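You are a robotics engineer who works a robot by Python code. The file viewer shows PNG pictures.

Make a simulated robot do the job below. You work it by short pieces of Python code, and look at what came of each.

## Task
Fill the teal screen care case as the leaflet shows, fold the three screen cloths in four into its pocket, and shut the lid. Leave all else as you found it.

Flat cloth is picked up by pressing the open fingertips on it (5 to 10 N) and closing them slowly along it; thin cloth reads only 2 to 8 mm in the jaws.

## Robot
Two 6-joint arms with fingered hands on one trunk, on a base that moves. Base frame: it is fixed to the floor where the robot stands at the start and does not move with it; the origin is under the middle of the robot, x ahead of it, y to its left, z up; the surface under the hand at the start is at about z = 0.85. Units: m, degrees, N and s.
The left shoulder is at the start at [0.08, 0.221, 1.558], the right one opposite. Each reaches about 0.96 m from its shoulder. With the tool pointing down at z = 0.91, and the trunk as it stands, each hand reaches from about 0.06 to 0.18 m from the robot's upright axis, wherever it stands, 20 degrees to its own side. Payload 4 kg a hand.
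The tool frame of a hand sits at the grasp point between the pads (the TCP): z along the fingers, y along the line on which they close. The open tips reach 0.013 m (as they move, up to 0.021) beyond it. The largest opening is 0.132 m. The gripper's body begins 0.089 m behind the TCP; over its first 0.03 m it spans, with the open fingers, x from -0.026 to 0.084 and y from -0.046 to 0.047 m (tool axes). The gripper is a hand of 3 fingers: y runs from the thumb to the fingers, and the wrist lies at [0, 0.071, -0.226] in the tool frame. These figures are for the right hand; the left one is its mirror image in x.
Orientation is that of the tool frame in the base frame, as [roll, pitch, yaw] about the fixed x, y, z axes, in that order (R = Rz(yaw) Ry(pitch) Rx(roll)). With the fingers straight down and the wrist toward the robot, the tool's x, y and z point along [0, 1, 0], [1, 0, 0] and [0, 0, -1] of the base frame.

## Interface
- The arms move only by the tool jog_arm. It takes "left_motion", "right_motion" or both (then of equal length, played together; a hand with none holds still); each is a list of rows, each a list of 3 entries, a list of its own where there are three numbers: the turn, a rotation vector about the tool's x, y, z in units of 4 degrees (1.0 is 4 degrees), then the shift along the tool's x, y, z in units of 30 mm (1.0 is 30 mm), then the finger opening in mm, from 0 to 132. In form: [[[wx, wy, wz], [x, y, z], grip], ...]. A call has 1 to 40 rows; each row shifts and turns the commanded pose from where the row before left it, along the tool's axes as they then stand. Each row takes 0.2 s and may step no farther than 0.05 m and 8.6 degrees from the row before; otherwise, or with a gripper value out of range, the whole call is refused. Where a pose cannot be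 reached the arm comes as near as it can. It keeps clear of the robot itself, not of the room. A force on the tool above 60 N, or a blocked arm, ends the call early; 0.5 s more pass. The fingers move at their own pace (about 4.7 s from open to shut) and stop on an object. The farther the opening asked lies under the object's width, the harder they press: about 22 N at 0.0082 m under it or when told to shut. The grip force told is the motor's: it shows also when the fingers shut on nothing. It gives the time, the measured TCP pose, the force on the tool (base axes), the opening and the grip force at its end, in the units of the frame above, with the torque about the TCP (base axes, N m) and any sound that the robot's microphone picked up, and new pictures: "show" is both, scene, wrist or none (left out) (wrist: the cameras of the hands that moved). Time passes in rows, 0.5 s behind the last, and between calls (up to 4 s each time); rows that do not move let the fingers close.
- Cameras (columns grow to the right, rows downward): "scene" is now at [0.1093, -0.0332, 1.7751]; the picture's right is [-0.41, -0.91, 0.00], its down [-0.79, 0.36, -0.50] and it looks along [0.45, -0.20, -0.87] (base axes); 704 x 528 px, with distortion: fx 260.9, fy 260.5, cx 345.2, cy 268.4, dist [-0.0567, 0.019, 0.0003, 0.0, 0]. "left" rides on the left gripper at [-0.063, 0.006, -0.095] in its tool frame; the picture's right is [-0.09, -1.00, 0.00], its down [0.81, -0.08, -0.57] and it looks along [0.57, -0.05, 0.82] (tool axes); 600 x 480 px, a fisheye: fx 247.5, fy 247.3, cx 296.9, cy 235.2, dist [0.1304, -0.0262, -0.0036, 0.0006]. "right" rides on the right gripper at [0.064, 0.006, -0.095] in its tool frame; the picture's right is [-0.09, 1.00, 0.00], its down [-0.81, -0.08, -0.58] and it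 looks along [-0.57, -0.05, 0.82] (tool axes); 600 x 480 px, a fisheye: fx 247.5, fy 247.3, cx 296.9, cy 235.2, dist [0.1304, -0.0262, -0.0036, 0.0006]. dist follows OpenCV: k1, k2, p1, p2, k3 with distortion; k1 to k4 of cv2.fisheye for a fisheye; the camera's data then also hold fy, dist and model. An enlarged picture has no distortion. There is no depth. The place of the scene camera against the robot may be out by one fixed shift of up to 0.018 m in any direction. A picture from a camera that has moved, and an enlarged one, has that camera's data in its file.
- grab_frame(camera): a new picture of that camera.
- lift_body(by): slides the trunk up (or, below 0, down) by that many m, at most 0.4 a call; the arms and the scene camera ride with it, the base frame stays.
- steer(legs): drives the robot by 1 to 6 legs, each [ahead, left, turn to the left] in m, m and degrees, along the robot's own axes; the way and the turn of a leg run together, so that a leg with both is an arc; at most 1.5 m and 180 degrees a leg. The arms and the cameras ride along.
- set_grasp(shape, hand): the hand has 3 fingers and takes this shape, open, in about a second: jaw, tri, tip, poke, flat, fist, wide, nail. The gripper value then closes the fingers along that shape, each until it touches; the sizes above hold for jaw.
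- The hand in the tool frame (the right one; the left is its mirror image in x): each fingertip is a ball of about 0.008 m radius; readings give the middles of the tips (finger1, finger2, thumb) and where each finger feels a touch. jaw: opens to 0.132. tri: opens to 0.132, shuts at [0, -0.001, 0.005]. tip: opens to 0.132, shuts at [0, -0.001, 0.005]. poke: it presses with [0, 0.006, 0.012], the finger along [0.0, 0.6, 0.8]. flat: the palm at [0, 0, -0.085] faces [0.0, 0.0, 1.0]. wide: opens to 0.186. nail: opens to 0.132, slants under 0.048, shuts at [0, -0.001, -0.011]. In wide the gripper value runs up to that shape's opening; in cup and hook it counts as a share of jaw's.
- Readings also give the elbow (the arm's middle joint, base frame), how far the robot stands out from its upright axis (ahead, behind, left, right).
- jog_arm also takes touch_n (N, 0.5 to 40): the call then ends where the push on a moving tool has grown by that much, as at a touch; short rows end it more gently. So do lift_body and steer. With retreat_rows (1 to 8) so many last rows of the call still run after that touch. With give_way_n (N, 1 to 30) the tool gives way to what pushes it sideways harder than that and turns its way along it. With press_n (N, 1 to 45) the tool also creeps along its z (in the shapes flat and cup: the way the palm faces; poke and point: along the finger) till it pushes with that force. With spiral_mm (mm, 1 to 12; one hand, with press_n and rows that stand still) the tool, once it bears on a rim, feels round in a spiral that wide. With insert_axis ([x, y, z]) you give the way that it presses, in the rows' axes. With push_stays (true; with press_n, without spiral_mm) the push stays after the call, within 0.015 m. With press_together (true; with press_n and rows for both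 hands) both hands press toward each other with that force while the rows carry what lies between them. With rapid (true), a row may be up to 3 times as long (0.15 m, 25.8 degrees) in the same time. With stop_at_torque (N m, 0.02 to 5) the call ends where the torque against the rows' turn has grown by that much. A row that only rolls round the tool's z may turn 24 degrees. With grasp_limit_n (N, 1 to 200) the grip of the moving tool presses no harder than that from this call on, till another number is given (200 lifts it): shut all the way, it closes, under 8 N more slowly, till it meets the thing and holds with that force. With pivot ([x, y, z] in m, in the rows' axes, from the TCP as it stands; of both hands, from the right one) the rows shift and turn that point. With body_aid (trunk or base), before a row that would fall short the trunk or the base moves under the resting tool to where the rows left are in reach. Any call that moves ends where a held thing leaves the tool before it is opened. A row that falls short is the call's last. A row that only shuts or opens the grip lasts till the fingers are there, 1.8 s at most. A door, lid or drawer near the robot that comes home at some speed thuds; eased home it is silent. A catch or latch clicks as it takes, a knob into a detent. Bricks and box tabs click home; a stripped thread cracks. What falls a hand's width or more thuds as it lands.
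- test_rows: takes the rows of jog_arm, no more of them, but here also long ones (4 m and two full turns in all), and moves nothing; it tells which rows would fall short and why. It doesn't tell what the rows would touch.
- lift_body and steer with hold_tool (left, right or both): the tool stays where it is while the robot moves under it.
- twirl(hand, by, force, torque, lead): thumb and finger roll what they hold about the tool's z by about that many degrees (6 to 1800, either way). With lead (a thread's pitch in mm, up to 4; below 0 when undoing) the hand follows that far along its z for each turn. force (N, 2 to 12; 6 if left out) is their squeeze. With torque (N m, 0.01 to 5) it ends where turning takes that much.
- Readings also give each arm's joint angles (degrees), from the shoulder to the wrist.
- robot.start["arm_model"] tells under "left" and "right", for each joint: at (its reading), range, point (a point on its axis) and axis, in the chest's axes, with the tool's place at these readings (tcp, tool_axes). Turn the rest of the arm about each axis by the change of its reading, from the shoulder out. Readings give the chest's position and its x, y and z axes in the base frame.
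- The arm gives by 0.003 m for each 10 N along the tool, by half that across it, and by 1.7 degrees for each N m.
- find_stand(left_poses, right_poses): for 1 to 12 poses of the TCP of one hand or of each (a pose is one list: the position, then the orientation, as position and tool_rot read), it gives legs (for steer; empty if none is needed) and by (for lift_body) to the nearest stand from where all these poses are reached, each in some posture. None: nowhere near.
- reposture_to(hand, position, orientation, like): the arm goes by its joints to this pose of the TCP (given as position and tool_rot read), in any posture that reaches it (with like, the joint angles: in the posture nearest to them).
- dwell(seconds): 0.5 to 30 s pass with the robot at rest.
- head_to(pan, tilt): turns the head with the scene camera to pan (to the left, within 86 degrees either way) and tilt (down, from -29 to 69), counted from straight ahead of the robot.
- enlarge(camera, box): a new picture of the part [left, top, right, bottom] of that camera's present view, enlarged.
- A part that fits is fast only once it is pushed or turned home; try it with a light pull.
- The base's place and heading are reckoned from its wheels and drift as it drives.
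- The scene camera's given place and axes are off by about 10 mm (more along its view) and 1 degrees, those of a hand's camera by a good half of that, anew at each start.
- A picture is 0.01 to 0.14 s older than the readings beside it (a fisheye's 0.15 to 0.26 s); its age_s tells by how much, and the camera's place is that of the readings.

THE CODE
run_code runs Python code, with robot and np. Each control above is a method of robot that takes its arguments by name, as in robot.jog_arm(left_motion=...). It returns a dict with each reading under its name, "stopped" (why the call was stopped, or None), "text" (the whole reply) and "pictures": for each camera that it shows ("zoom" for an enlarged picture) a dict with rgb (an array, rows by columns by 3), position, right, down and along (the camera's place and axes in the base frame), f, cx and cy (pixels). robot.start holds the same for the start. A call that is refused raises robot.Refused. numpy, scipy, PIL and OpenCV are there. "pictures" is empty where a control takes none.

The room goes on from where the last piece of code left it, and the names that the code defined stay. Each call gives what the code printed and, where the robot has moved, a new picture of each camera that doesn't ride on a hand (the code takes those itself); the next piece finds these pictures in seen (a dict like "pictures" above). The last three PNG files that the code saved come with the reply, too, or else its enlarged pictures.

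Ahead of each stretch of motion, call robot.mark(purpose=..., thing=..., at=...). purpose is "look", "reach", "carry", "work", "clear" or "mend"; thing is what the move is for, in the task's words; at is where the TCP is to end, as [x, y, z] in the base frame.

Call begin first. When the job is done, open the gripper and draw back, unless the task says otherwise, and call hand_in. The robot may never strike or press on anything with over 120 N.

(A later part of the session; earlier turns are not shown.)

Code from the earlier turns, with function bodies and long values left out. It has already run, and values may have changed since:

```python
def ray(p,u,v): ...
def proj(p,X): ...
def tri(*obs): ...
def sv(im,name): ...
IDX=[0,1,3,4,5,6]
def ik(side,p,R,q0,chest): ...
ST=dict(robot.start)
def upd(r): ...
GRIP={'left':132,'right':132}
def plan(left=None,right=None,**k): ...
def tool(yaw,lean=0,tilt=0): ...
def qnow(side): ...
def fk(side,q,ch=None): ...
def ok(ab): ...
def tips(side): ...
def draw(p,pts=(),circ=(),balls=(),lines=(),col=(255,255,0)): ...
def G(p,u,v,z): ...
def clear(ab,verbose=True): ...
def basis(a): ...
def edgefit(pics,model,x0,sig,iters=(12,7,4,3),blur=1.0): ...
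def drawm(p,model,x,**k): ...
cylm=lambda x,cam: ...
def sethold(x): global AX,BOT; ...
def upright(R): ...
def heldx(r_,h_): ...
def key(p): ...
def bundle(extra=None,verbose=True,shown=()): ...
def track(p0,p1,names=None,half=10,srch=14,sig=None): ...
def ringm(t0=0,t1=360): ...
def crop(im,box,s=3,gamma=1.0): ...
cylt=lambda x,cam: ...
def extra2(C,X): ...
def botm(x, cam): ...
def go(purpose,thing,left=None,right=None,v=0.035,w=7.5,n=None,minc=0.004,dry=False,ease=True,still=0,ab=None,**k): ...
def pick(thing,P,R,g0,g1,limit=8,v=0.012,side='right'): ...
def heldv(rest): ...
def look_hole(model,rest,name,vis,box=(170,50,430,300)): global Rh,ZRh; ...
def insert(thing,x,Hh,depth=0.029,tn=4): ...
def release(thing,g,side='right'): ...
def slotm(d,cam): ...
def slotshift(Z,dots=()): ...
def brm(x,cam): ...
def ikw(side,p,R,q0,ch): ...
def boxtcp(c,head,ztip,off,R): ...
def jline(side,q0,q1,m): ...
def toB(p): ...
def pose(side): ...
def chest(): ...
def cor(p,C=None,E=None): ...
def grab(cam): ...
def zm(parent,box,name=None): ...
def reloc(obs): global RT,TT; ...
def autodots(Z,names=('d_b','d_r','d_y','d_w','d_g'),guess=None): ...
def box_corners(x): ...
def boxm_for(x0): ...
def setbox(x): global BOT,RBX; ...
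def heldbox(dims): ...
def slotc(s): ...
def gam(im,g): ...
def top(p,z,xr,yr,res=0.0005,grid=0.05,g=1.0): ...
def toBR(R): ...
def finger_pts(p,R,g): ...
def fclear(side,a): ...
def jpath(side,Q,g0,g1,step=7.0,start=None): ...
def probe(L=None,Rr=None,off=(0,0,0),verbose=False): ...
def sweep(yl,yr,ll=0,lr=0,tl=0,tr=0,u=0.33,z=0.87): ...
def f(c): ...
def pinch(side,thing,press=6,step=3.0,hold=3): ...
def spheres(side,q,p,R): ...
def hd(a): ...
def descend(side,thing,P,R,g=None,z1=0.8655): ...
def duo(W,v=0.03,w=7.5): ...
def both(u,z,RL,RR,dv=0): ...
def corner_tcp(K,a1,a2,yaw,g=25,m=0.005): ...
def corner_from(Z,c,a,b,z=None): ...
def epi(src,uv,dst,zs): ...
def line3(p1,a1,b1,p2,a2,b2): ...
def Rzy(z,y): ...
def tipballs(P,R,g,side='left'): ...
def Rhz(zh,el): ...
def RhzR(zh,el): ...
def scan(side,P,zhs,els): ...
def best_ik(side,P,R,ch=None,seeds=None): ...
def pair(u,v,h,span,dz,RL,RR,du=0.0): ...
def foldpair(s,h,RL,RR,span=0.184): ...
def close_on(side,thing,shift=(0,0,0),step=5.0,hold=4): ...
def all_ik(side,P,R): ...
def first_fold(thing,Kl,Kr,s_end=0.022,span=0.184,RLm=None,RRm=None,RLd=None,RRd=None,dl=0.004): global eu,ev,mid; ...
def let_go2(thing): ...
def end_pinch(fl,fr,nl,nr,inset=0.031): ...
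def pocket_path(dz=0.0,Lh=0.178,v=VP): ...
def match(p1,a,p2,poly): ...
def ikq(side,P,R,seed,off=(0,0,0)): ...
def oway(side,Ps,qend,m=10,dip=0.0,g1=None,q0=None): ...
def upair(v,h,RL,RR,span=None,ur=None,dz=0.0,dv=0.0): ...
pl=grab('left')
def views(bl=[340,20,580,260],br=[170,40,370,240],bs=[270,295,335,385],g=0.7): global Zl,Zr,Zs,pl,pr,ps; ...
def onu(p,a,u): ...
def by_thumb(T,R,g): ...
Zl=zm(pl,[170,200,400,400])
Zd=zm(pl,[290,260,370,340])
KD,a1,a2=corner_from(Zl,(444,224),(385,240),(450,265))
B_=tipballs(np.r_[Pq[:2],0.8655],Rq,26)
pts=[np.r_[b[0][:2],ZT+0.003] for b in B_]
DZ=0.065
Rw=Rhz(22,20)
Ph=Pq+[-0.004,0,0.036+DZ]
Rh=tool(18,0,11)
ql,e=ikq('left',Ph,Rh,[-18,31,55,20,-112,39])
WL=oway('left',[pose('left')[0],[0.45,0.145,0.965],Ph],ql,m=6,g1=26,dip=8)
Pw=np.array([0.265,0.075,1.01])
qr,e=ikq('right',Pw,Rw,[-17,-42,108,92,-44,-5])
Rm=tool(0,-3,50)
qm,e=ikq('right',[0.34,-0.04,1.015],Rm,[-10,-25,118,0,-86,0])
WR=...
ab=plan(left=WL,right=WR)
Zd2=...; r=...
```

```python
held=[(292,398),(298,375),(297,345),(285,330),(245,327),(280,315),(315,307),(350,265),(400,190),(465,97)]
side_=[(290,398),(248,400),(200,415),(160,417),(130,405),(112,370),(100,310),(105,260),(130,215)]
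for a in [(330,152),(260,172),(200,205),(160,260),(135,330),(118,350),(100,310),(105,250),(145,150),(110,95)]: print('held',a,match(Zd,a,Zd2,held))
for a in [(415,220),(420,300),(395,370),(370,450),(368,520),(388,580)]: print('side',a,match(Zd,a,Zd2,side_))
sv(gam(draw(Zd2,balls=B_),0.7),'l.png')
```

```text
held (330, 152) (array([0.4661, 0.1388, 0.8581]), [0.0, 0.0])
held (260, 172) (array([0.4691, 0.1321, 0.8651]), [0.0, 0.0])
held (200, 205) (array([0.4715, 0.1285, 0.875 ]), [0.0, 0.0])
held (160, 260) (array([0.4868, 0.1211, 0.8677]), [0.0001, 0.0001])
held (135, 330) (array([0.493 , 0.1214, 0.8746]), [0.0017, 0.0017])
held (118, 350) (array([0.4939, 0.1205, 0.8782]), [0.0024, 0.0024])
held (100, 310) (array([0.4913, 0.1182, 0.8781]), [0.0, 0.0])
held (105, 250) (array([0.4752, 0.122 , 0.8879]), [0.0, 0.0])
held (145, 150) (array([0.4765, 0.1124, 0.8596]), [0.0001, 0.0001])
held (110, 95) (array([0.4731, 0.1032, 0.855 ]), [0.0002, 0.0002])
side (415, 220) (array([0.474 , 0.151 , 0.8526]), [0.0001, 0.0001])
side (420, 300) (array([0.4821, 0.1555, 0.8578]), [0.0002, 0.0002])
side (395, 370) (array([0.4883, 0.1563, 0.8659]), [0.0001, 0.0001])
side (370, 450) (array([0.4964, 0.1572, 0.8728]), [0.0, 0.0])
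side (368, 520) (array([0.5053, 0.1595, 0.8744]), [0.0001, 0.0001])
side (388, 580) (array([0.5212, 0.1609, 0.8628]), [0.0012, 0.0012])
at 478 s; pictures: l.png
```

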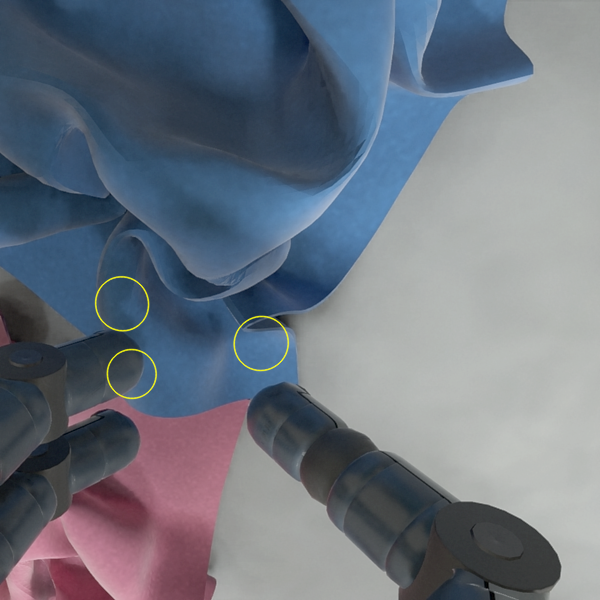

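```python
Rq=tool(7); Pq=np.array([0.4905,0.1405,0.8655])
print(ikq('left',Pq,Rq,[-17,40,25,20,-100,30]),[b[0].round(3) for b in tipballs(Pq,Rq,23)])
r=go('reach','blue cloth',left=[(np.r_[Pq[:2],0.888],tool(8,0,2),23),(Pq,Rq,23)],v=0.007,w=4,still=1)
pl3=grab('left'); Z3=zm(pl3,[220,130,400,290]); sv(gam(Z3['rgb'],0.6),'l.png')
```

```text
(array([ -17.3204,   40.7935,    0.    ,   31.0137,   16.2297, -108.546 ,   24.2966]), np.float64(2.769952194946871e-13)) [array([0.508, 0.155, 0.86 ]), array([0.511, 0.131, 0.86 ]), array([0.471, 0.138, 0.862])]
left end q [ -17.   41.   31.   16. -109.   24.] min margin 0 ikerr 0.0000
{('left', 'lid'): (0.043, 'cam', 1), ('left', 'wall'): (0.016, 'wrist', 8), ('left', 'table'): (0.046, 'thumbIP', 8)}
t 480.6 stopped: None chest z 1.4924 []
  left [0.4907 0.1403 0.8658] err [ 0.2 -0.2  0.3] [-0.2 -0.1  0.2] F [0.4 0.2 1.6] w 0.0228 gf 0.1
at 481 s; pictures: scene, l.png
```

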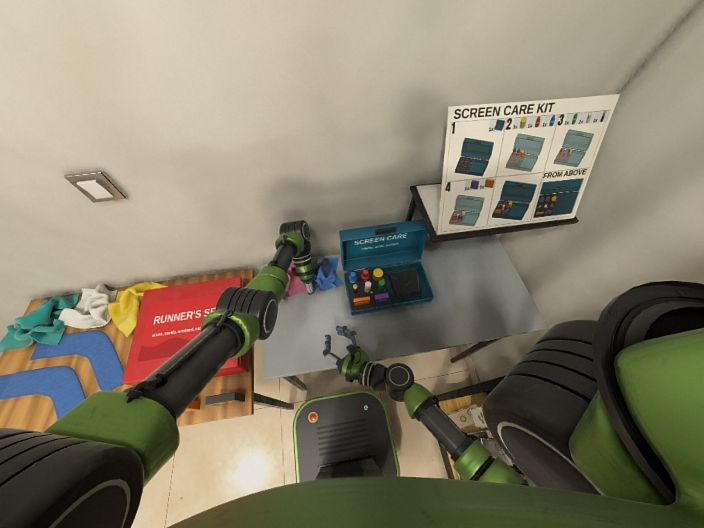

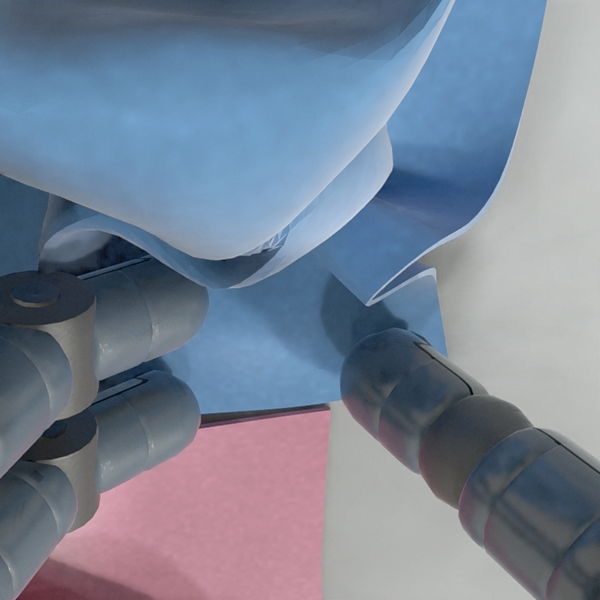

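```python
r=pinch('left','blue cloth')
pl3=grab('left'); Z3=zm(pl3,[220,130,400,290]); sv(gam(Z3['rgb'],0.6),'l.png')
```

```text
pinch t 484.9 None [0.4915 0.1404 0.8628] w 0.0046 gf 21.9 F [ 0.4 -0.7  5.3] tips [[-0.0119, 0.0063, 0.0026], [0.0115, 0.0072, 0.0025], [0.0002, -0.005, 0.0002]] touch None
at 485 s; pictures: scene, l.png
```

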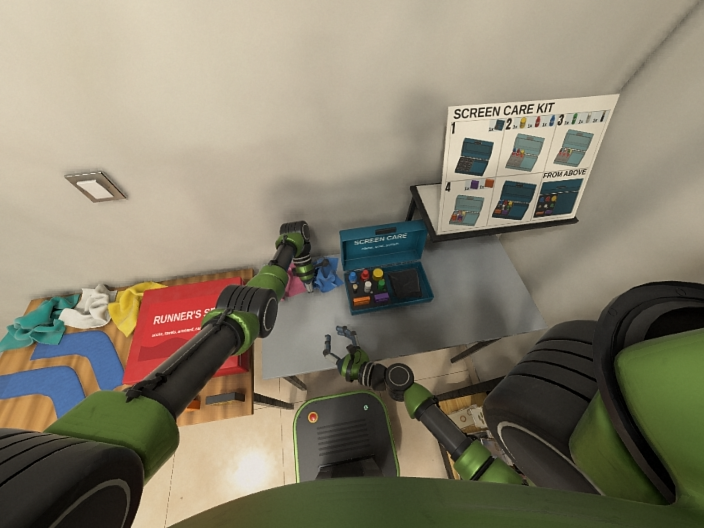

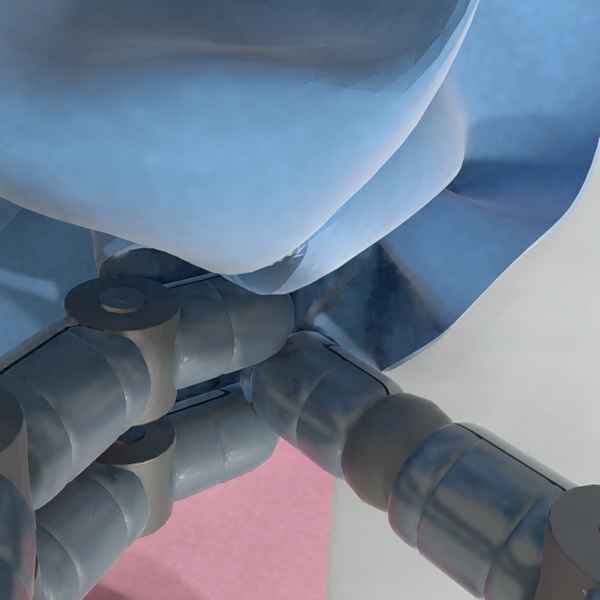

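```python
robot.mark(purpose='carry',thing='blue cloth',at=toB(pose('left')[0]+[0,0,DZ]))
r=upd(robot.lift_body(by=DZ)); print(r['stopped'],pose('left')[0],pose('right')[0],r['chest position'],r['left_grip_width'],r['left_fingertips'])
pl3=grab('left'); Z3=zm(pl3,[200,110,420,310]); sv(gam(Z3['rgb'],0.6),'l.png')
pr=grab('right'); c=proj(cor(pr),pose('left')[0]-[0,0,0.02])[0]; print(c); Zr=zm(pr,[int(c[0]-60),int(c[1]-50),int(c[0]+60),int(c[1]+50)]); sv(gam(Zr['rgb'],0.7),'r.png')
```

```text
None [0.4907 0.1406 0.9246] [0.2663 0.0752 1.0093] [-0.0561, 0.1174, 1.5577] 0.0043 [[-0.0119, 0.0063, 0.0026], [0.0113, 0.0051, 0.0028], [0.0002, -0.005, 0.0002]]
[308.4534 137.591 ]
at 486 s; pictures: scene, l.png, r.png
```

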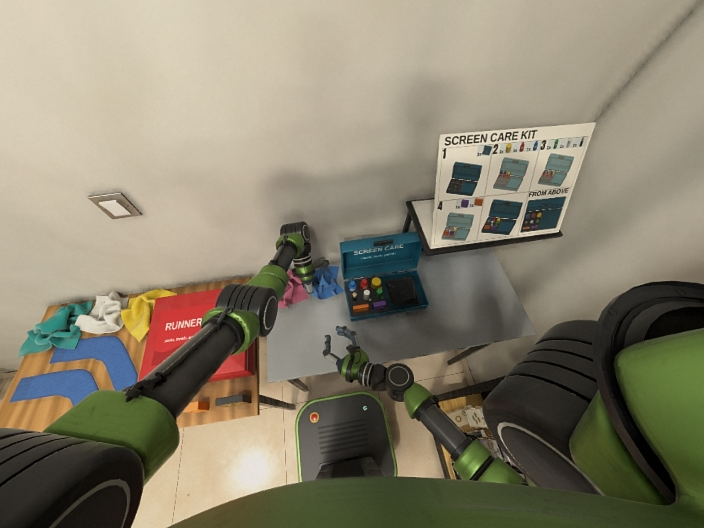

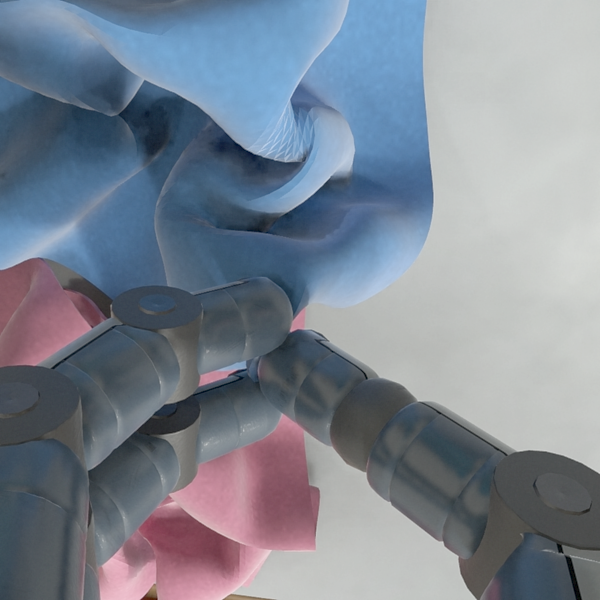

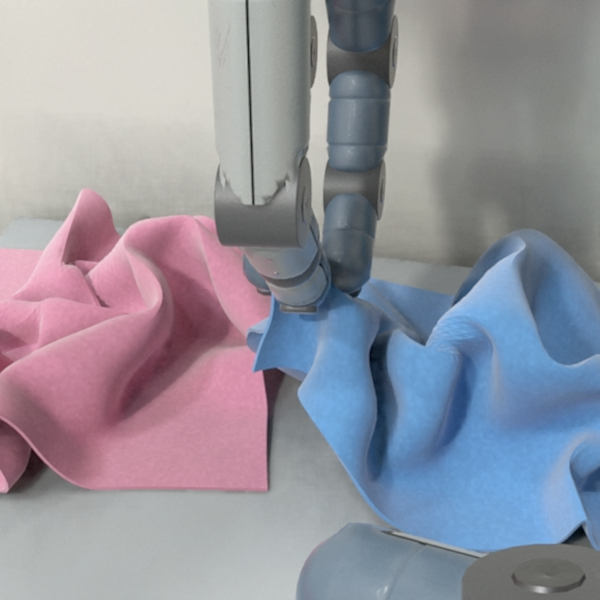

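```python
for Rh in [tool(-60,5,58),tool(-70,8,55),tool(-50,3,58),tool(-75,12,50)]:
    q,e=ikq('left',[0.405,0.15,1.135],Rh,[0,-7,119,12,-107,-60]); print(q[IDX].round(),round(e,4))
Ph=np.array([0.405,0.15,1.135]); Rh=tool(-62,6,57); ql,e=ikq('left',Ph,Rh,[0,-7,119,12,-107,-60])
WL=oway('left',[pose('left')[0],[0.485,0.125,1.0],[0.45,0.125,1.09],Ph],ql,m=8,dip=4); WL[-1]=(Ph,Rh,None)
ab=plan(left=WL,v=0.02,w=6); ab2=dict(ab); ab2['right']=[(*pose('right'),GRIP['right'])]*len(ab['left']); print(clear(ab2),len(ab['left']))
r=go('carry','blue cloth',ab=ab,still=5)
views(bl=[300,80,600,320],br=[150,0,450,400],bs=[270,270,350,350])
```

```text
[  -9.   -6.  125.   11. -104.  -48.] 0.0
[  -8.   -3.  123.   10. -106.  -59.] 0.0
[ -12.   -8.  127.    9. -103.  -36.] 0.0
[ -10.   -2.  124.    4. -107.  -64.] 0.0
left end q [  -9.   -5.  125.   10. -104.  -50.] min margin 0 ikerr 0.0014
right end q [-27. -38. 108.  92. -35.  -0.] min margin 28 ikerr 0.0000
{('left', 'wall'): (0.024, 'wrist', 1)}
0.024 17
left end q [  -9.   -5.  125.   10. -104.  -50.] min margin 0 ikerr 0.0014
{('left', 'wall'): (0.024, 'wrist', 1)}
t 490.8 stopped: None chest z 1.5576 []
  left [0.4047 0.1497 1.136 ] err [-0.3 -0.3  1. ] [0.1 0.2 0.1] F [-0.6  1.4  1.5] w 0.0043 gf 22.1
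at 491 s; pictures: scene, l.png, r.png, s.png
```

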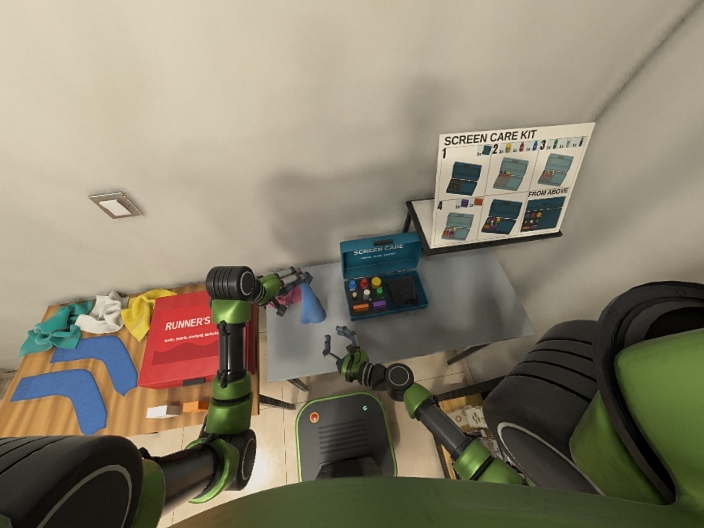

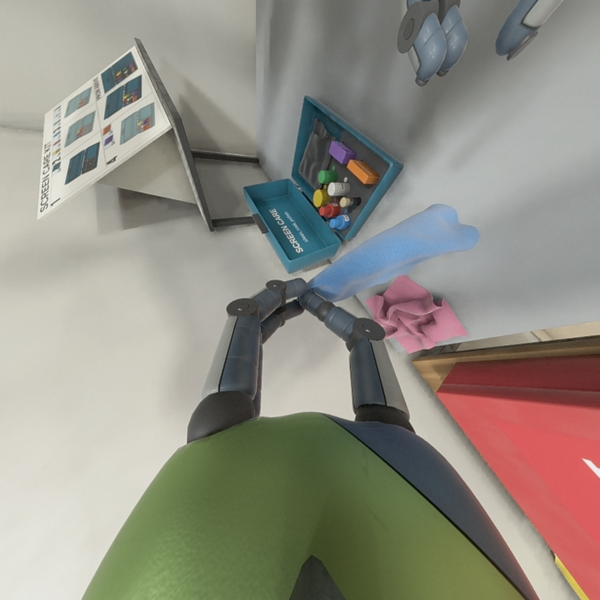

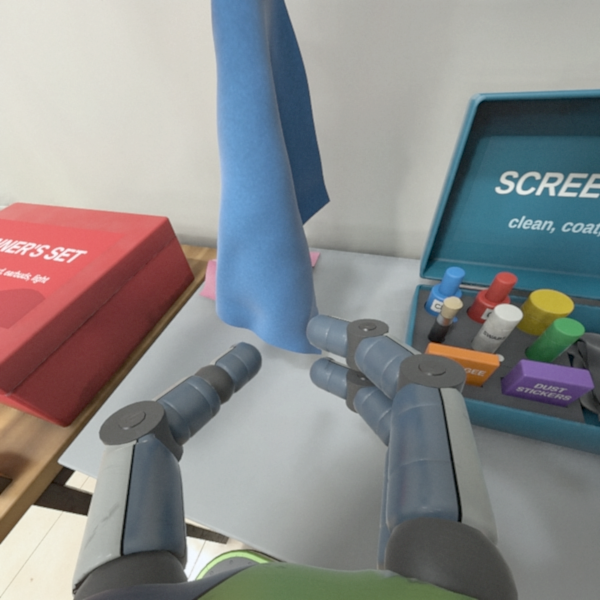

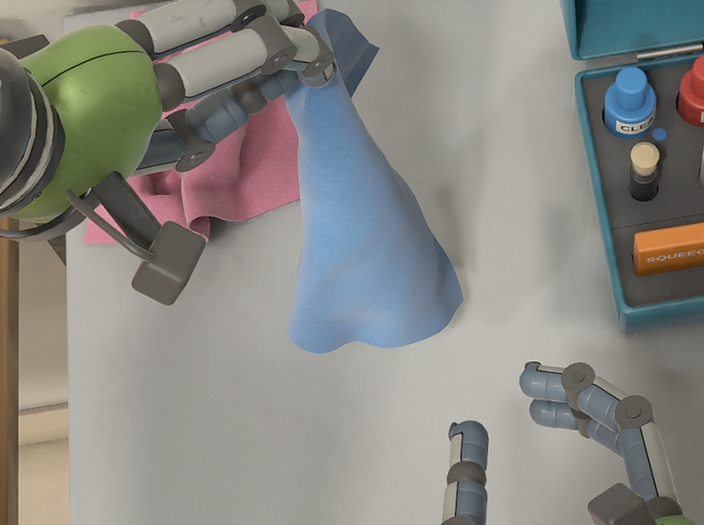

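```python
Ph=np.array([0.415,0.15,1.15]); Rh=tool(10,0,62); print(all_ik('left',Ph,Rh))
WL=[([0.41,0.15,1.145],tool(-28,3,60),None),(Ph,Rh,None)]
ab=plan(left=WL,v=0.02,w=7); ab2=dict(ab); ab2['right']=[(*pose('right'),GRIP['right'])]*len(ab['left']); print(clear(ab2),len(ab['left']))
r=go('carry','blue cloth',ab=ab,still=6)
views(bl=[330,100,530,280],br=[200,0,400,230],bs=[280,270,340,340])
```

```text
[[-39, -5, 124, -17, -104, 42], [-39, -5, 124, 163, 104, -138]]
left end q [ -39.   -5.  124.  -17. -104.   42.] min margin 11 ikerr 0.0000
right end q [-27. -38. 108.  92. -35.  -0.] min margin 28 ikerr 0.0000
{}
0.103 12
left end q [ -39.   -5.  124.  -17. -104.   42.] min margin 11 ikerr 0.0000
{}
t 497.7 stopped: None chest z 1.5576 []
  left [0.415  0.1507 1.1498] err [-0.   0.7 -0.2] [ 0.1 -0.4 -0. ] F [-0.3  1.   0.6] w 0.004 gf 22.2
at 498 s; pictures: scene, l.png, r.png, s.png
```

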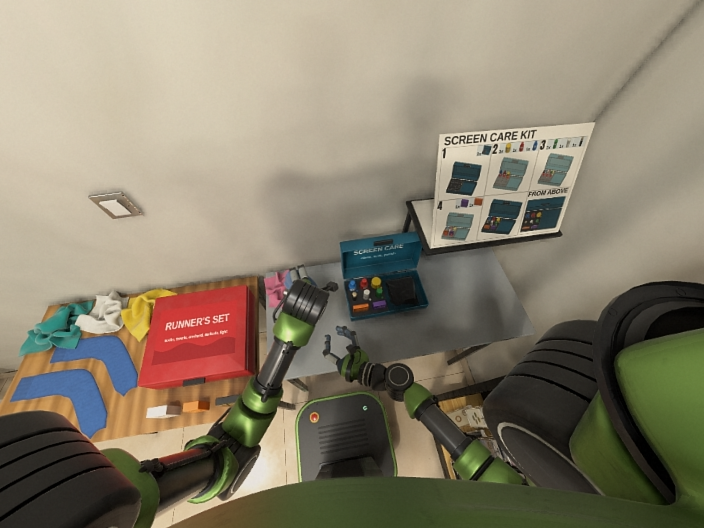

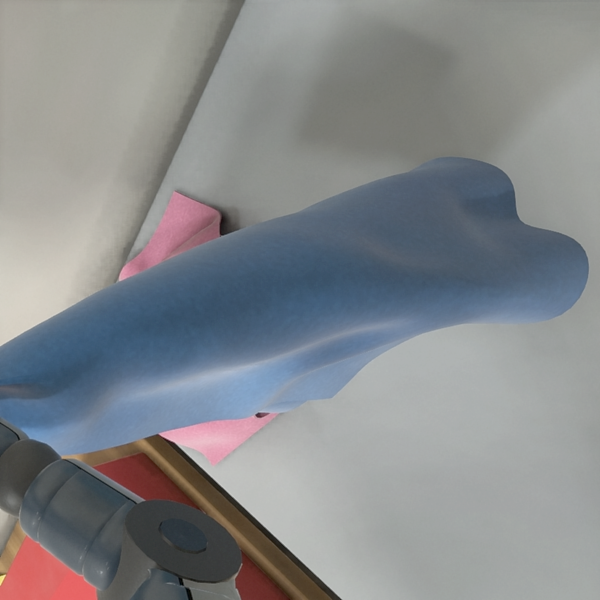

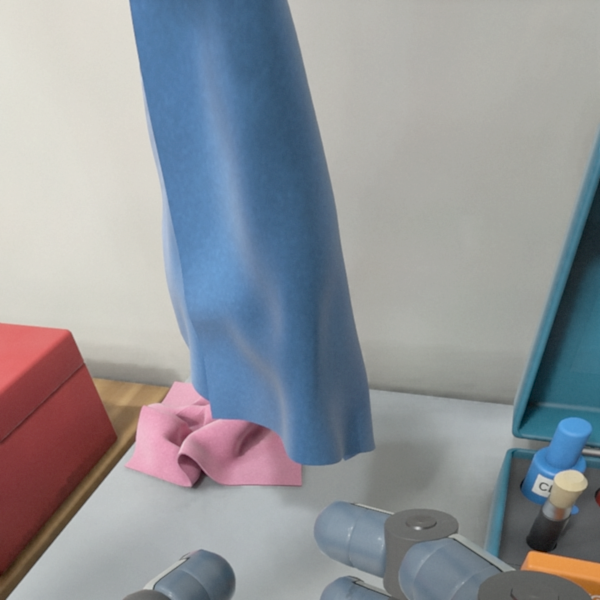

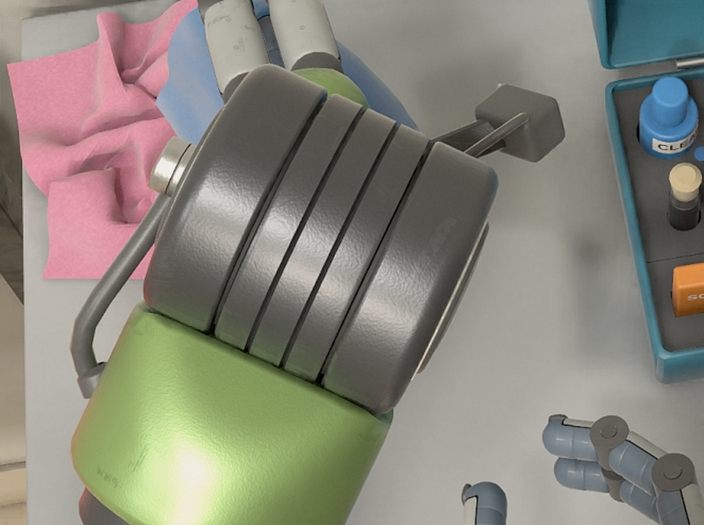

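```python
K,e=tri((cor(Zl),331,398),(cor(Zr),213,418)); print(K,e,np.linalg.norm(K-pose('left')[0]))
Zl2=zm(pl,[410,185,480,255]); Zr2=zm(pr,[250,110,320,180]); sv(gam(Zl2['rgb'],0.7),'l.png'); sv(gam(Zr2['rgb'],0.7),'r.png')
heldR=[(213,418),(208,380),(200,340),(187,300),(177,240),(165,190),(150,110),(130,0)]
sideR=[(213,418),(245,420),(270,428),(283,445),(295,461),(320,465),(345,460),(375,448)]
for a in [(305,402),(275,413),(255,414),(220,420),(160,432),(110,448)]: print('held',a,match(Zl,a,Zr,heldR))
for a in [(345,385),(365,362),(400,342),(450,325),(520,324),(570,308),(588,265)]: print('side',a,match(Zl,a,Zr,sideR))
```

```text
[0.4069 0.1728 0.9525] [0.0005, 0.0005] 0.19868641082539407
held (305, 402) (array([0.4059, 0.1691, 0.9792]), [0.0001, 0.0001])
held (275, 413) (array([0.4041, 0.1681, 1.0039]), [0.0, 0.0])
held (255, 414) (array([0.4084, 0.1715, 1.0074]), [0.0, 0.0])
held (220, 420) (array([0.4104, 0.1722, 1.026 ]), [0.0, 0.0])
held (160, 432) (array([0.4126, 0.1727, 1.0566]), [0.0001, 0.0001])
held (110, 448) (array([0.4096, 0.1692, 1.0857]), [0.0001, 0.0001])
side (345, 385) (array([0.406 , 0.1651, 0.9537]), [0.0, 0.0])
side (365, 362) (array([0.4063, 0.1529, 0.9545]), [0.0001, 0.0001])
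side (400, 342) (array([0.4017, 0.14  , 0.9563]), [0.0002, 0.0002])
side (450, 325) (array([0.3942, 0.1274, 0.9551]), [0.0001, 0.0001])
side (520, 324) (array([0.379 , 0.1166, 0.961 ]), [0.0001, 0.0001])
side (570, 308) (array([0.3736, 0.1074, 0.9596]), [0.0001, 0.0001])
side (588, 265) (array([0.3796, 0.0966, 0.9561]), [0.0001, 0.0001])
at 499 s; pictures: l.png, r.png
```

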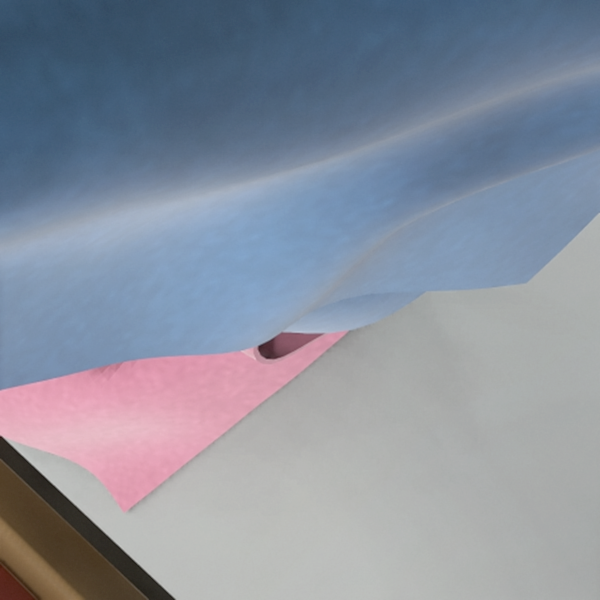

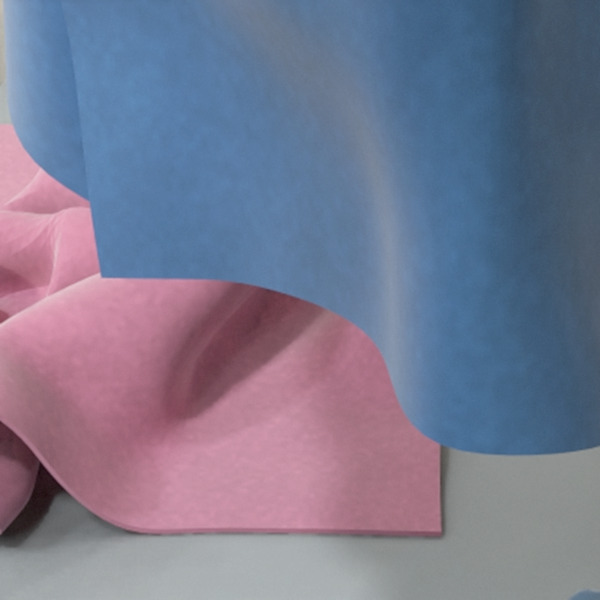

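```python
for yaw in (70,85,100):
    for tl in (50,62):
        Rh=tool(yaw,0,tl); Ph=np.array([0.41,0.15,1.16]); ql,e=ikq('left',Ph,Rh,[-39,-5,124,-17,-104,100])
        zh=yaw-100; Rg=Rhz(zh,-10); Pg=np.array([0.395,0.145,0.98]); qr,er=ikq('right',Pg,Rg,[-45,-30,100,100,-70,0])
        SL=spheres('left',ql,Ph,Rh); SR=spheres('right',qr,Pg,Rg)
        print(yaw,tl,ql[IDX].round(),round(e,3),qr[IDX].round(),round(er,3),min((round(float(np.linalg.norm(c-c2)-r-r2),3),n,n2) for n,c,r in SL for n2,c2,r2 in SR))
```

```text
70 50 [ -39.   16.  101.  -13. -115.  103.] 0.04 [-62.  15.  30.  56.  70.  47.] 0.0 (0.096, 'fore0', 'elbow')
70 62 [ -43.   17.   94.  -25. -115.  103.] 0.033 [-62.  15.  30.  56.  70.  47.] 0.0 (0.078, 'fore0', 'elbow')
85 50 [ -37.   22.   93.  -12. -115.  118.] 0.042 [-33.  -9.  66. 164. -38. -85.] 0.109 (0.139, 'fore0', 'cam')
85 62 [ -41.   24.   83.  -23. -115.  117.] 0.043 [-33.  -9.  66. 164. -38. -85.] 0.109 (0.137, 'fore0', 'cam')
100 50 [ -35.   26.   85.  -10. -115.  132.] 0.042 [-37.  -7.  61. 164. -43. -84.] 0.045 (0.143, 'fore0', 'cam')
100 62 [ -38.   32.   70.  -19. -115.  132.] 0.048 [-37.  -7.  61. 164. -43. -84.] 0.045 (0.142, 'thumbIP', 'pip')
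at 499 s; pictures: none, as the robot has not moved
```

```python
for P in ([0.395,0.145,0.98],[0.35,0.10,0.98],[0.33,0.14,0.98]):
    for zh in (-30,-15,0,20):
        for el in (-8,5):
            print(P,zh,el,all_ik('right',P,Rhz(zh,el)))
for dj in (60,80,100):
    q=np.array(qnow('left'),float); q[IDX[5]]+=dj; R=fk('left',q)[1]
    for Ph in ([0.41,0.15,1.15],[0.36,0.12,1.15]):
        ql,e=ik('left',np.array(Ph),R,q,chest()); print(dj,Ph,R[:,0].round(2),R[:,2].round(2),ql[IDX].round(),round(e,3))
```

```text
[0.395, 0.145, 0.98] -30 -8 [[-62, 13, 36, -122, -67, -136], [-62, 13, 36, 58, 67, 45]]
[0.395, 0.145, 0.98] -30 5 [[-62, 4, 59, -105, -55, -147], [-62, 4, 59, 75, 55, 33]]
[0.395, 0.145, 0.98] -15 -8 [[-57, 2, 51, -138, -52, -128], [-57, 2, 51, 42, 52, 52]]
[0.395, 0.145, 0.98] -15 5 [[-58, -5, 69, -119, -38, -139], [-58, -5, 69, 61, 38, 41]]
[0.395, 0.145, 0.98] 0 -8 [[-48, -5, 59, 12, 43, 75]]
[0.395, 0.145, 0.98] 0 5 [[-48, -11, 75, -158, -23, -106], [-48, -11, 75, 22, 23, 74]]
[0.395, 0.145, 0.98] 20 -8 [[-30, -8, 61, 140, -51, -63], [-30, -8, 61, -40, 51, 117]]
[0.395, 0.145, 0.98] 20 5 [[-30, -13, 77, 122, -36, -37], [-30, -13, 77, -58, 36, 143]]
[0.35, 0.1, 0.98] -30 -8 [[-66, 1, 52, -117, -67, -141], [-66, 1, 52, 63, 67, 39]]
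[0.35, 0.1, 0.98] -30 5 [[-66, -5, 70, -102, -58, -149], [-66, -5, 70, 78, 58, 31]]
[0.35, 0.1, 0.98] -15 -8 [[-61, -8, 62, -134, -54, -131], [-61, -8, 62, 46, 54, 49]]
[0.35, 0.1, 0.98] -15 5 [[-61, -14, 78, -117, -41, -140], [-61, -14, 78, 63, 41, 40]]
[0.35, 0.1, 0.98] 0 -8 [[-49, -14, 67, 13, 44, 74]]
[0.35, 0.1, 0.98] 0 5 [[-50, -20, 82, -157, -25, -107], [-50, -20, 82, 23, 26, 73]]
[0.35, 0.1, 0.98] 20 -8 [[-25, -16, 69, 135, -55, -61], [-25, -16, 69, -45, 55, 119]]
[0.35, 0.1, 0.98] 20 5 [[-25, -22, 83, 119, -42, -37], [-25, -22, 83, -61, 42, 143]]
[0.33, 0.14, 0.98] -30 -8 [[-72, 6, 46, -113, -72, -142], [-72, 6, 46, 67, 72, 38]]
[0.33, 0.14, 0.98] -30 5 [[-72, -1, 65, -99, -63, -150], [-72, -1, 65, 81, 63, 30]]
[0.33, 0.14, 0.98] -15 -8 [[-69, -4, 58, -127, -59, -136], [-69, -4, 58, 53, 59, 44]]
[0.33, 0.14, 0.98] -15 5 [[-69, -10, 74, -110, -47, -145], [-69, -10, 74, 70, 47, 35]]
[0.33, 0.14, 0.98] 0 -8 [[-60, -11, 65, -152, -47, -118], [-60, -11, 65, 28, 47, 63]]
[0.33, 0.14, 0.98] 0 5 [[-61, -17, 80, -136, -30, -125], [-61, -17, 80, 44, 30, 55]]
[0.33, 0.14, 0.98] 20 -8 [[-39, -16, 68, 150, -48, -72], [-39, -16, 68, -30, 48, 108]]
[0.33, 0.14, 0.98] 20 5 [[-39, -21, 83, 136, -32, -49], [-39, -21, 83, -44, 32, 131]]
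60 [0.41, 0.15, 1.15] [-0.87  0.35 -0.33] [ 0.49  0.65 -0.59] [ -42.    8.  112.  -18. -106.  105.] 0.0
60 [0.36, 0.12, 1.15] [-0.87  0.35 -0.33] [ 0.49  0.65 -0.59] [ -50.    7.  115.  -20. -108.  112.] 0.0
80 [0.41, 0.15, 1.15] [-0.93  0.01 -0.38] [ 0.28  0.69 -0.67] [ -40.   13.  109.  -18. -106.  123.] 0.0
80 [0.36, 0.12, 1.15] [-0.93  0.01 -0.38] [ 0.28  0.69 -0.67] [ -48.   11.  111.  -20. -108.  129.] 0.0
100 [0.41, 0.15, 1.15] [-0.87 -0.33 -0.38] [ 0.08  0.66 -0.75] [ -37.   16.  106.  -17. -106.  140.] 0.0
100 [0.36, 0.12, 1.15] [-0.87 -0.33 -0.38] [ 0.08  0.66 -0.75] [ -45.   14.  109.  -19. -109.  146.] 0.0
at 499 s; pictures: none, as the robot has not moved
```

```python
q=np.array(qnow('left'),float); q[IDX[5]]+=105; Rh=fk('left',q)[1]; Ph=np.array([0.405,0.135,1.15]); ql,e=ik('left',Ph,Rh,q,chest()); print(ql[IDX].round(),e)
WL=oway('left',[pose('left')[0],Ph],ql,m=6); WL[-1]=(Ph,Rh,None)
Rw=Rhz(20,-3); Pw=np.array([0.315,0.105,0.975]); qr,e=ikq('right',Pw,Rw,[-30,-18,75,135,-45,-60]); print(qr[IDX].round(),e)
WR=oway('right',[pose('right')[0],Pw],qr,m=4,g1=22); WR[-1]=(Pw,Rw,22)
ab=plan(left=WL,right=WR,w=7)
r=go('reach','blue cloth',ab=ab,still=6)
views(bl=[330,100,560,300],br=[190,60,420,290],bs=[280,270,345,350])
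```

```text
[ -38.   18.  104.  -17. -106.  146.] 3.0262320133890896e-13
[-32. -22.  76. 140. -46. -60.] 5.312493959201172e-10
left end q [ -38.   18.  104.  -17. -106.  146.] min margin 9 ikerr 0.0000
right end q [-32. -22.  76. 140. -46. -60.] min margin 24 ikerr 0.0000
{}
t 503.2 stopped: None chest z 1.5576 []
  left [0.4053 0.1348 1.15  ] err [ 0.3 -0.2  0. ] [-0.1  0.2 -0.2] F [ 1.  -0.5 -1.5] w 0.004 gf 21.4
  right [0.316 0.104 0.975] err [ 1. -1.  0.] [ 0.1  0.1 -0. ] F [ 2.1 -0.5  0.7] w 0.0211 gf 0.0
at 503 s; pictures: scene, l.png, r.png, s.png
```

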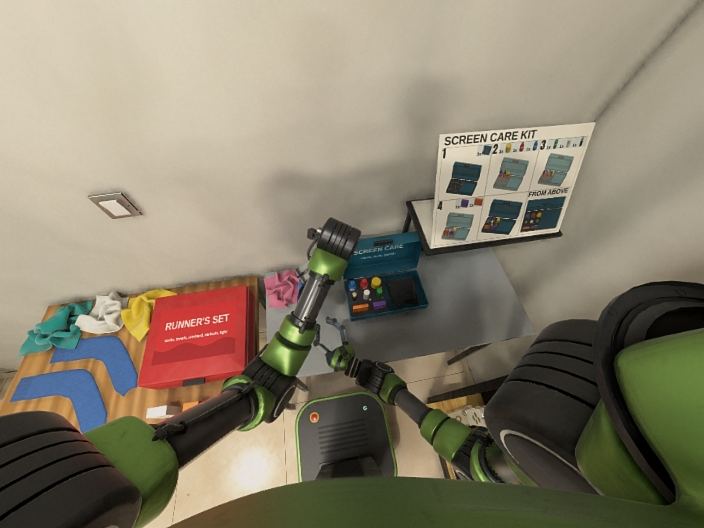

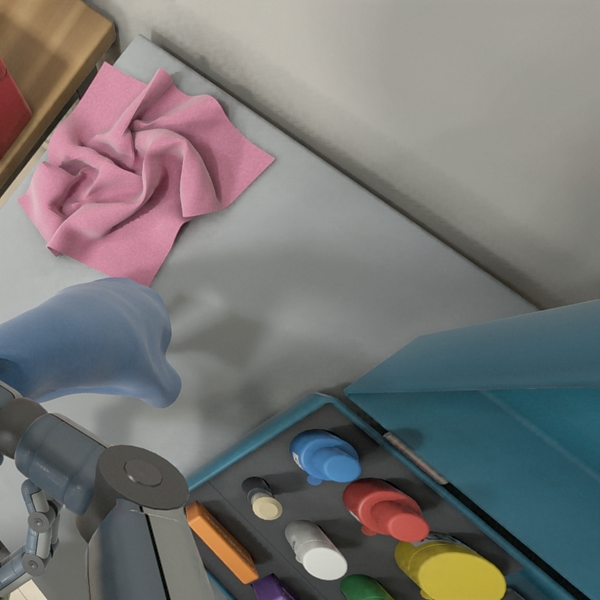

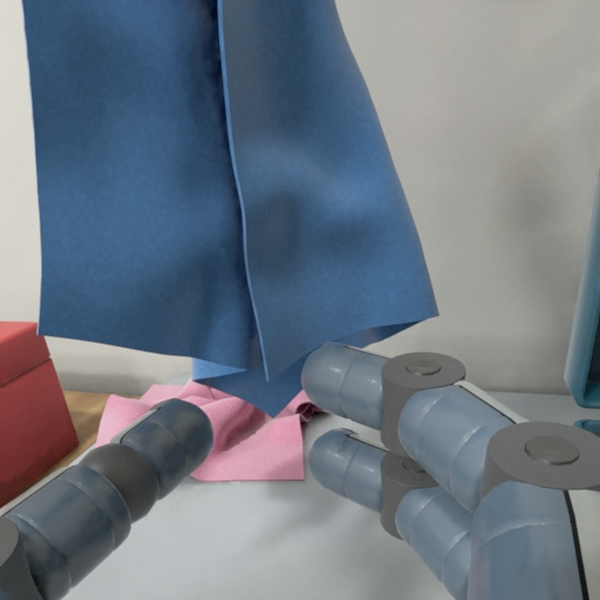

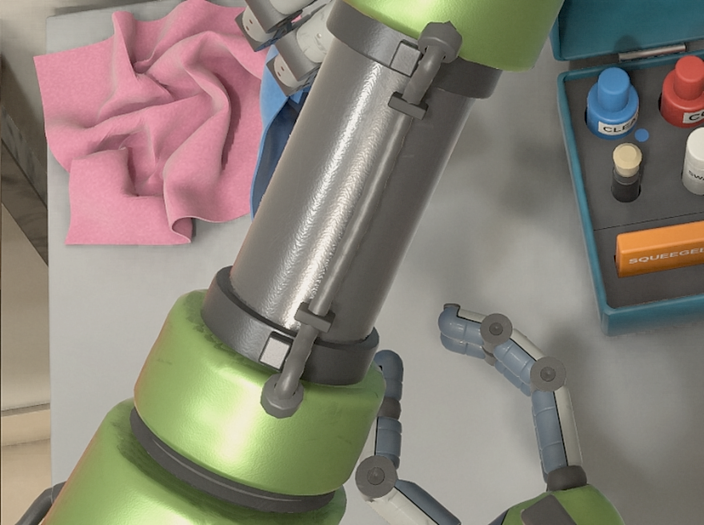

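```python
def on_sphere(p,a,c,r_):
    o,d=ray(cor(p),*a); b=d@(o-c); cc=(o-c)@(o-c)-r_*r_; s=np.sqrt(b*b-cc); return [(o+d*t).round(4) for t in (-b-s,-b+s)]
print(on_sphere(Zr,(267,380),pose('left')[0],0.1987))
for a in [(267,380),(300,362),(330,345),(380,327),(437,316),(38,335),(150,352),(250,368)]: print(a,[G(Zr,*a,z).round(3) for z in (0.95,0.956)])
print(cor(pr)['position'])
sv(pl['rgb'],'l.png'); pr_a=pr; Zr_a=Zr
```

```text
[array([0.2781, 0.0839, 1.0061]), array([0.3968, 0.1337, 0.9515])]
(267, 380) [array([0.4  , 0.135, 0.95 ]), array([0.387, 0.13 , 0.956])]
(300, 362) [array([0.42 , 0.127, 0.95 ]), array([0.405, 0.122, 0.956])]
(330, 345) [array([0.441, 0.12 , 0.95 ]), array([0.425, 0.115, 0.956])]
(380, 327) [array([0.467, 0.102, 0.95 ]), array([0.449, 0.099, 0.956])]
(437, 316) [array([0.485, 0.078, 0.95 ]), array([0.466, 0.076, 0.956])]
(38, 335) [array([0.442, 0.286, 0.95 ]), array([0.426, 0.27 , 0.956])]
(150, 352) [array([0.424, 0.204, 0.95 ]), array([0.409, 0.193, 0.956])]
(250, 368) [array([0.411, 0.147, 0.95 ]), array([0.397, 0.141, 0.956])]
[0.2141 0.0571 1.0355]
at 503 s; pictures: l.png
```

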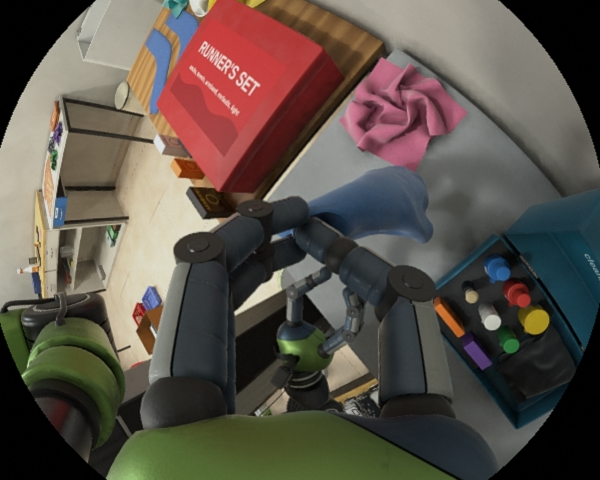

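```python
K=np.array([0.397,0.134,0.9515])
for zh,el in [(12,0),(12,6),(10,8),(14,-4)]:
    q,e=ikq('right',K+[0.01,0,0.016],Rhz(zh,el),[-32,-22,76,140,-46,-60]); print(zh,el,q[IDX].round(),round(e,3))
Rg=Rhz(14,0); Pp=K+[-0.03,0.004,0.016]
r=go('reach','blue cloth',right=[(Pp,Rg,30)],v=0.012,w=4,still=3)
pr=grab('right'); Zr=zm(pr,[200,110,400,310]); sv(gam(draw(Zr,pts=[K]),0.7),'r.png')
```

```text
12 0 [-34. -10.  68. 149. -36. -64.] 0.0
12 6 [-34. -12.  75. 140. -29. -51.] 0.0
10 8 [-36. -13.  77. 143. -24. -52.] 0.0
14 -4 [-32.  -8.  62. 147. -44. -67.] 0.0
right end q [-39. -14.  71. 154. -36. -68.] min margin 10 ikerr 0.0000
{}
t 505.7 stopped: None chest z 1.5576 []
  right [0.3662 0.1387 0.9672] err [-0.8  0.7 -0.3] [-0.3  0.1  0.4] F [ 1.7 -0.4  0.9] w 0.0274 gf 0.1
at 506 s; pictures: scene, r.png
```

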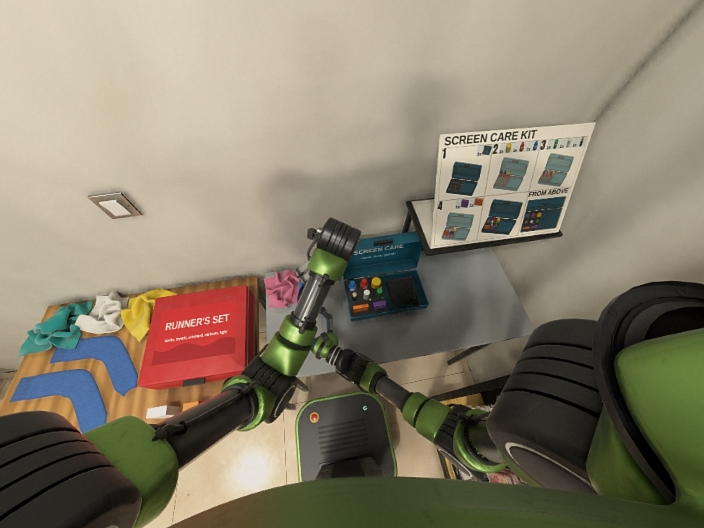

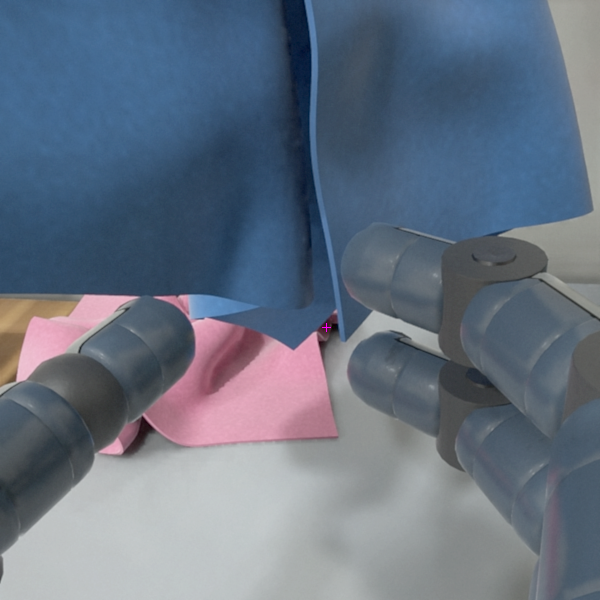

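```python
K,e=tri((cor(Zr_a),267,380),(cor(Zr),343,342)); print(K,e,np.linalg.norm(K-pose('left')[0]),on_sphere(Zr,(343,342),pose('left')[0],0.1987))
print('far',tri((cor(Zr_a),437,316),(cor(Zr),592,210)))
print('A',tri((cor(Zr_a),192,379),(cor(Zr),191,321)),tri((cor(Zr_a),273,417),(cor(Zr),294,349)))
for a in [(370,313)]: print(a,match(Zr,a,Zr_a,[(267,380),(300,362),(330,345),(380,327)]))
for a in [(335,290),(325,225),(315,160),(315,70)]: print('held',a,match(Zr,a,Zr_a,[(267,380),(258,330),(247,270),(242,210),(230,140),(223,60),(221,0)]))
for a in [(100,293),(200,296),(260,303),(305,307)]: print('behind',a,match(Zr,a,Zr_a,[(38,335),(100,343),(150,352),(200,361),(255,370)]))
print(tips('right'))
```

```text
[0.3789 0.1264 0.9595] [0.0002, 0.0002] 0.1924892690044452 [array([0.2369, 0.0981, 1.051 ]), array([0.3902, 0.1288, 0.952 ])]
far (array([0.4355, 0.0739, 0.9655]), [0.0001, 0.0001])
A (array([0.405 , 0.1721, 0.9462]), [0.0001, 0.0001]) (array([0.4762, 0.1656, 0.8917]), [0.0001, 0.0001])
(370, 313) (array([0.392 , 0.1228, 0.9588]), [0.0, 0.0])
held (335, 290) (array([0.3827, 0.1285, 0.969 ]), [0.0001, 0.0001])
held (325, 225) (array([0.3828, 0.1297, 0.983 ]), [0.0001, 0.0001])
held (315, 160) (array([0.3834, 0.131 , 0.9953]), [0.0001, 0.0001])
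held (315, 70) (array([0.3809, 0.1294, 1.0109]), [0.0002, 0.0002])
behind (100, 293) (array([0.3723, 0.175 , 0.972 ]), [0.0, 0.0])
behind (200, 296) (array([0.3975, 0.1647, 0.9581]), [0.0, 0.0])
behind (260, 303) (array([0.3993, 0.1505, 0.9557]), [0.0001, 0.0001])
behind (305, 307) (array([0.4016, 0.1402, 0.9537]), [0.0003, 0.0003])
[[0.3772 0.1192 0.9793]
 [0.3761 0.1193 0.9554]
 [0.3649 0.1634 0.9671]]
at 506 s; pictures: none, as the robot has not moved
```

```python
Zr_b=Zr
Rg=Rhz(10,3); Pp=np.array([0.366,0.1245,0.972])
r=go('reach','blue cloth',right=[(Pp,Rg,22)],v=0.006,w=3,still=3)
pr=grab('right'); Zr=zm(pr,[200,110,400,310]); sv(gam(draw(Zr,pts=[K,[0.3902,0.1288,0.952]]),0.7),'r.png'); print(ST['right_joint angles'])
```

```text
right end q [-41. -17.  77. 161. -29. -71.] min margin 3 ikerr 0.0000
{}
t 507.1 stopped: None chest z 1.5576 []
  right [0.3654 0.1245 0.9725] err [-0.6  0.   0.5] [ 0.4 -0.1 -0.2] F [1.8 0.2 0.8] w 0.0211 gf 0.0
[-41.2, -17.1, 0.0, 77.0, 162.1, -29.3, -72.5]
at 507 s; pictures: scene, r.png
```

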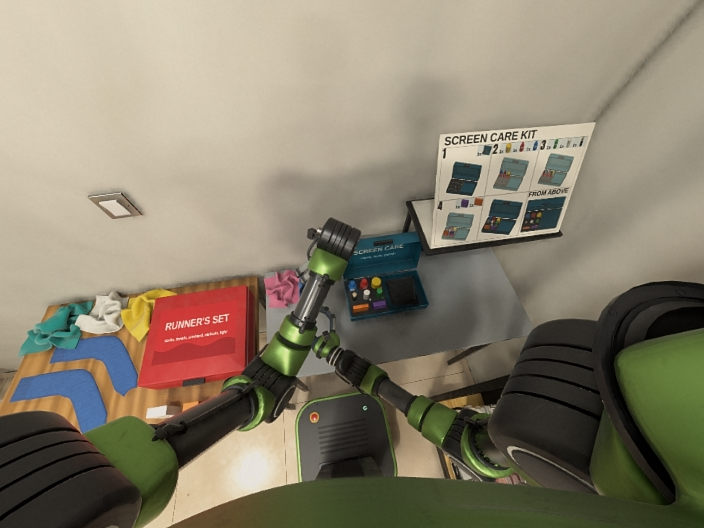

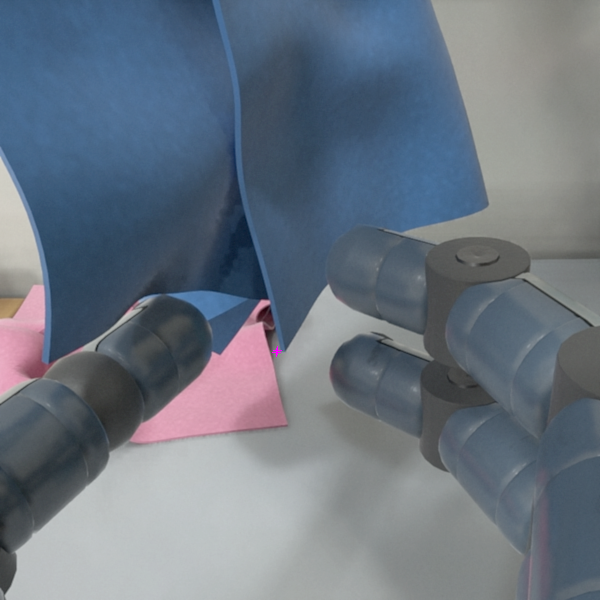

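```python
print(proj(cor(Zr),np.array([K,[0.3902,0.1288,0.952]])))
print(tri((cor(Zr_a),267,380),(cor(Zr),285,352)),tri((cor(Zr_b),343,342),(cor(Zr),285,352)),on_sphere(Zr,(285,352),pose('left')[0],0.1987))
print('far',tri((cor(Zr_a),437,316),(cor(Zr),487,207)),tri((cor(Zr_b),592,210),(cor(Zr),487,207)))
print('Acorner',tri((cor(Zr_a),38,335),(cor(Zr),45,362)),on_sphere(Zr_a,(38,335),pose('left')[0],0.195))
pl=grab('left'); ps=grab('scene'); c=proj(cor(pl),K)[0]; print(c)
Zl=zm(pl,[320,170,440,290]); sv(gam(draw(Zl,pts=[K],balls=tipballs(*pose('right'),22)),0.7),'l.png')
Zs=zm(ps,[295,285,345,345]); sv(draw(Zs,pts=[K]),'s.png')
```

```text
[[275.7487 352.4409]
 [277.176  349.6656]]
(array([0.3748, 0.1239, 0.9621]), [0.0006, 0.0006]) (array([0.3921, 0.1283, 0.9503]), [0.001, 0.001]) [array([0.2298, 0.0891, 1.069 ]), array([0.3892, 0.1267, 0.952 ])]
far (array([0.4555, 0.0762, 0.9582]), [0.0013, 0.0013]) (array([0.3934, 0.0823, 0.9836]), [0.0018, 0.0018])
Acorner (array([0.2997, 0.1325, 1.0088]), [0.0082, 0.0082]) [array([0.266 , 0.1093, 1.016 ]), array([0.3727, 0.2166, 0.9759])]
[362.0811 237.3253]
at 507 s; pictures: l.png, s.png
```

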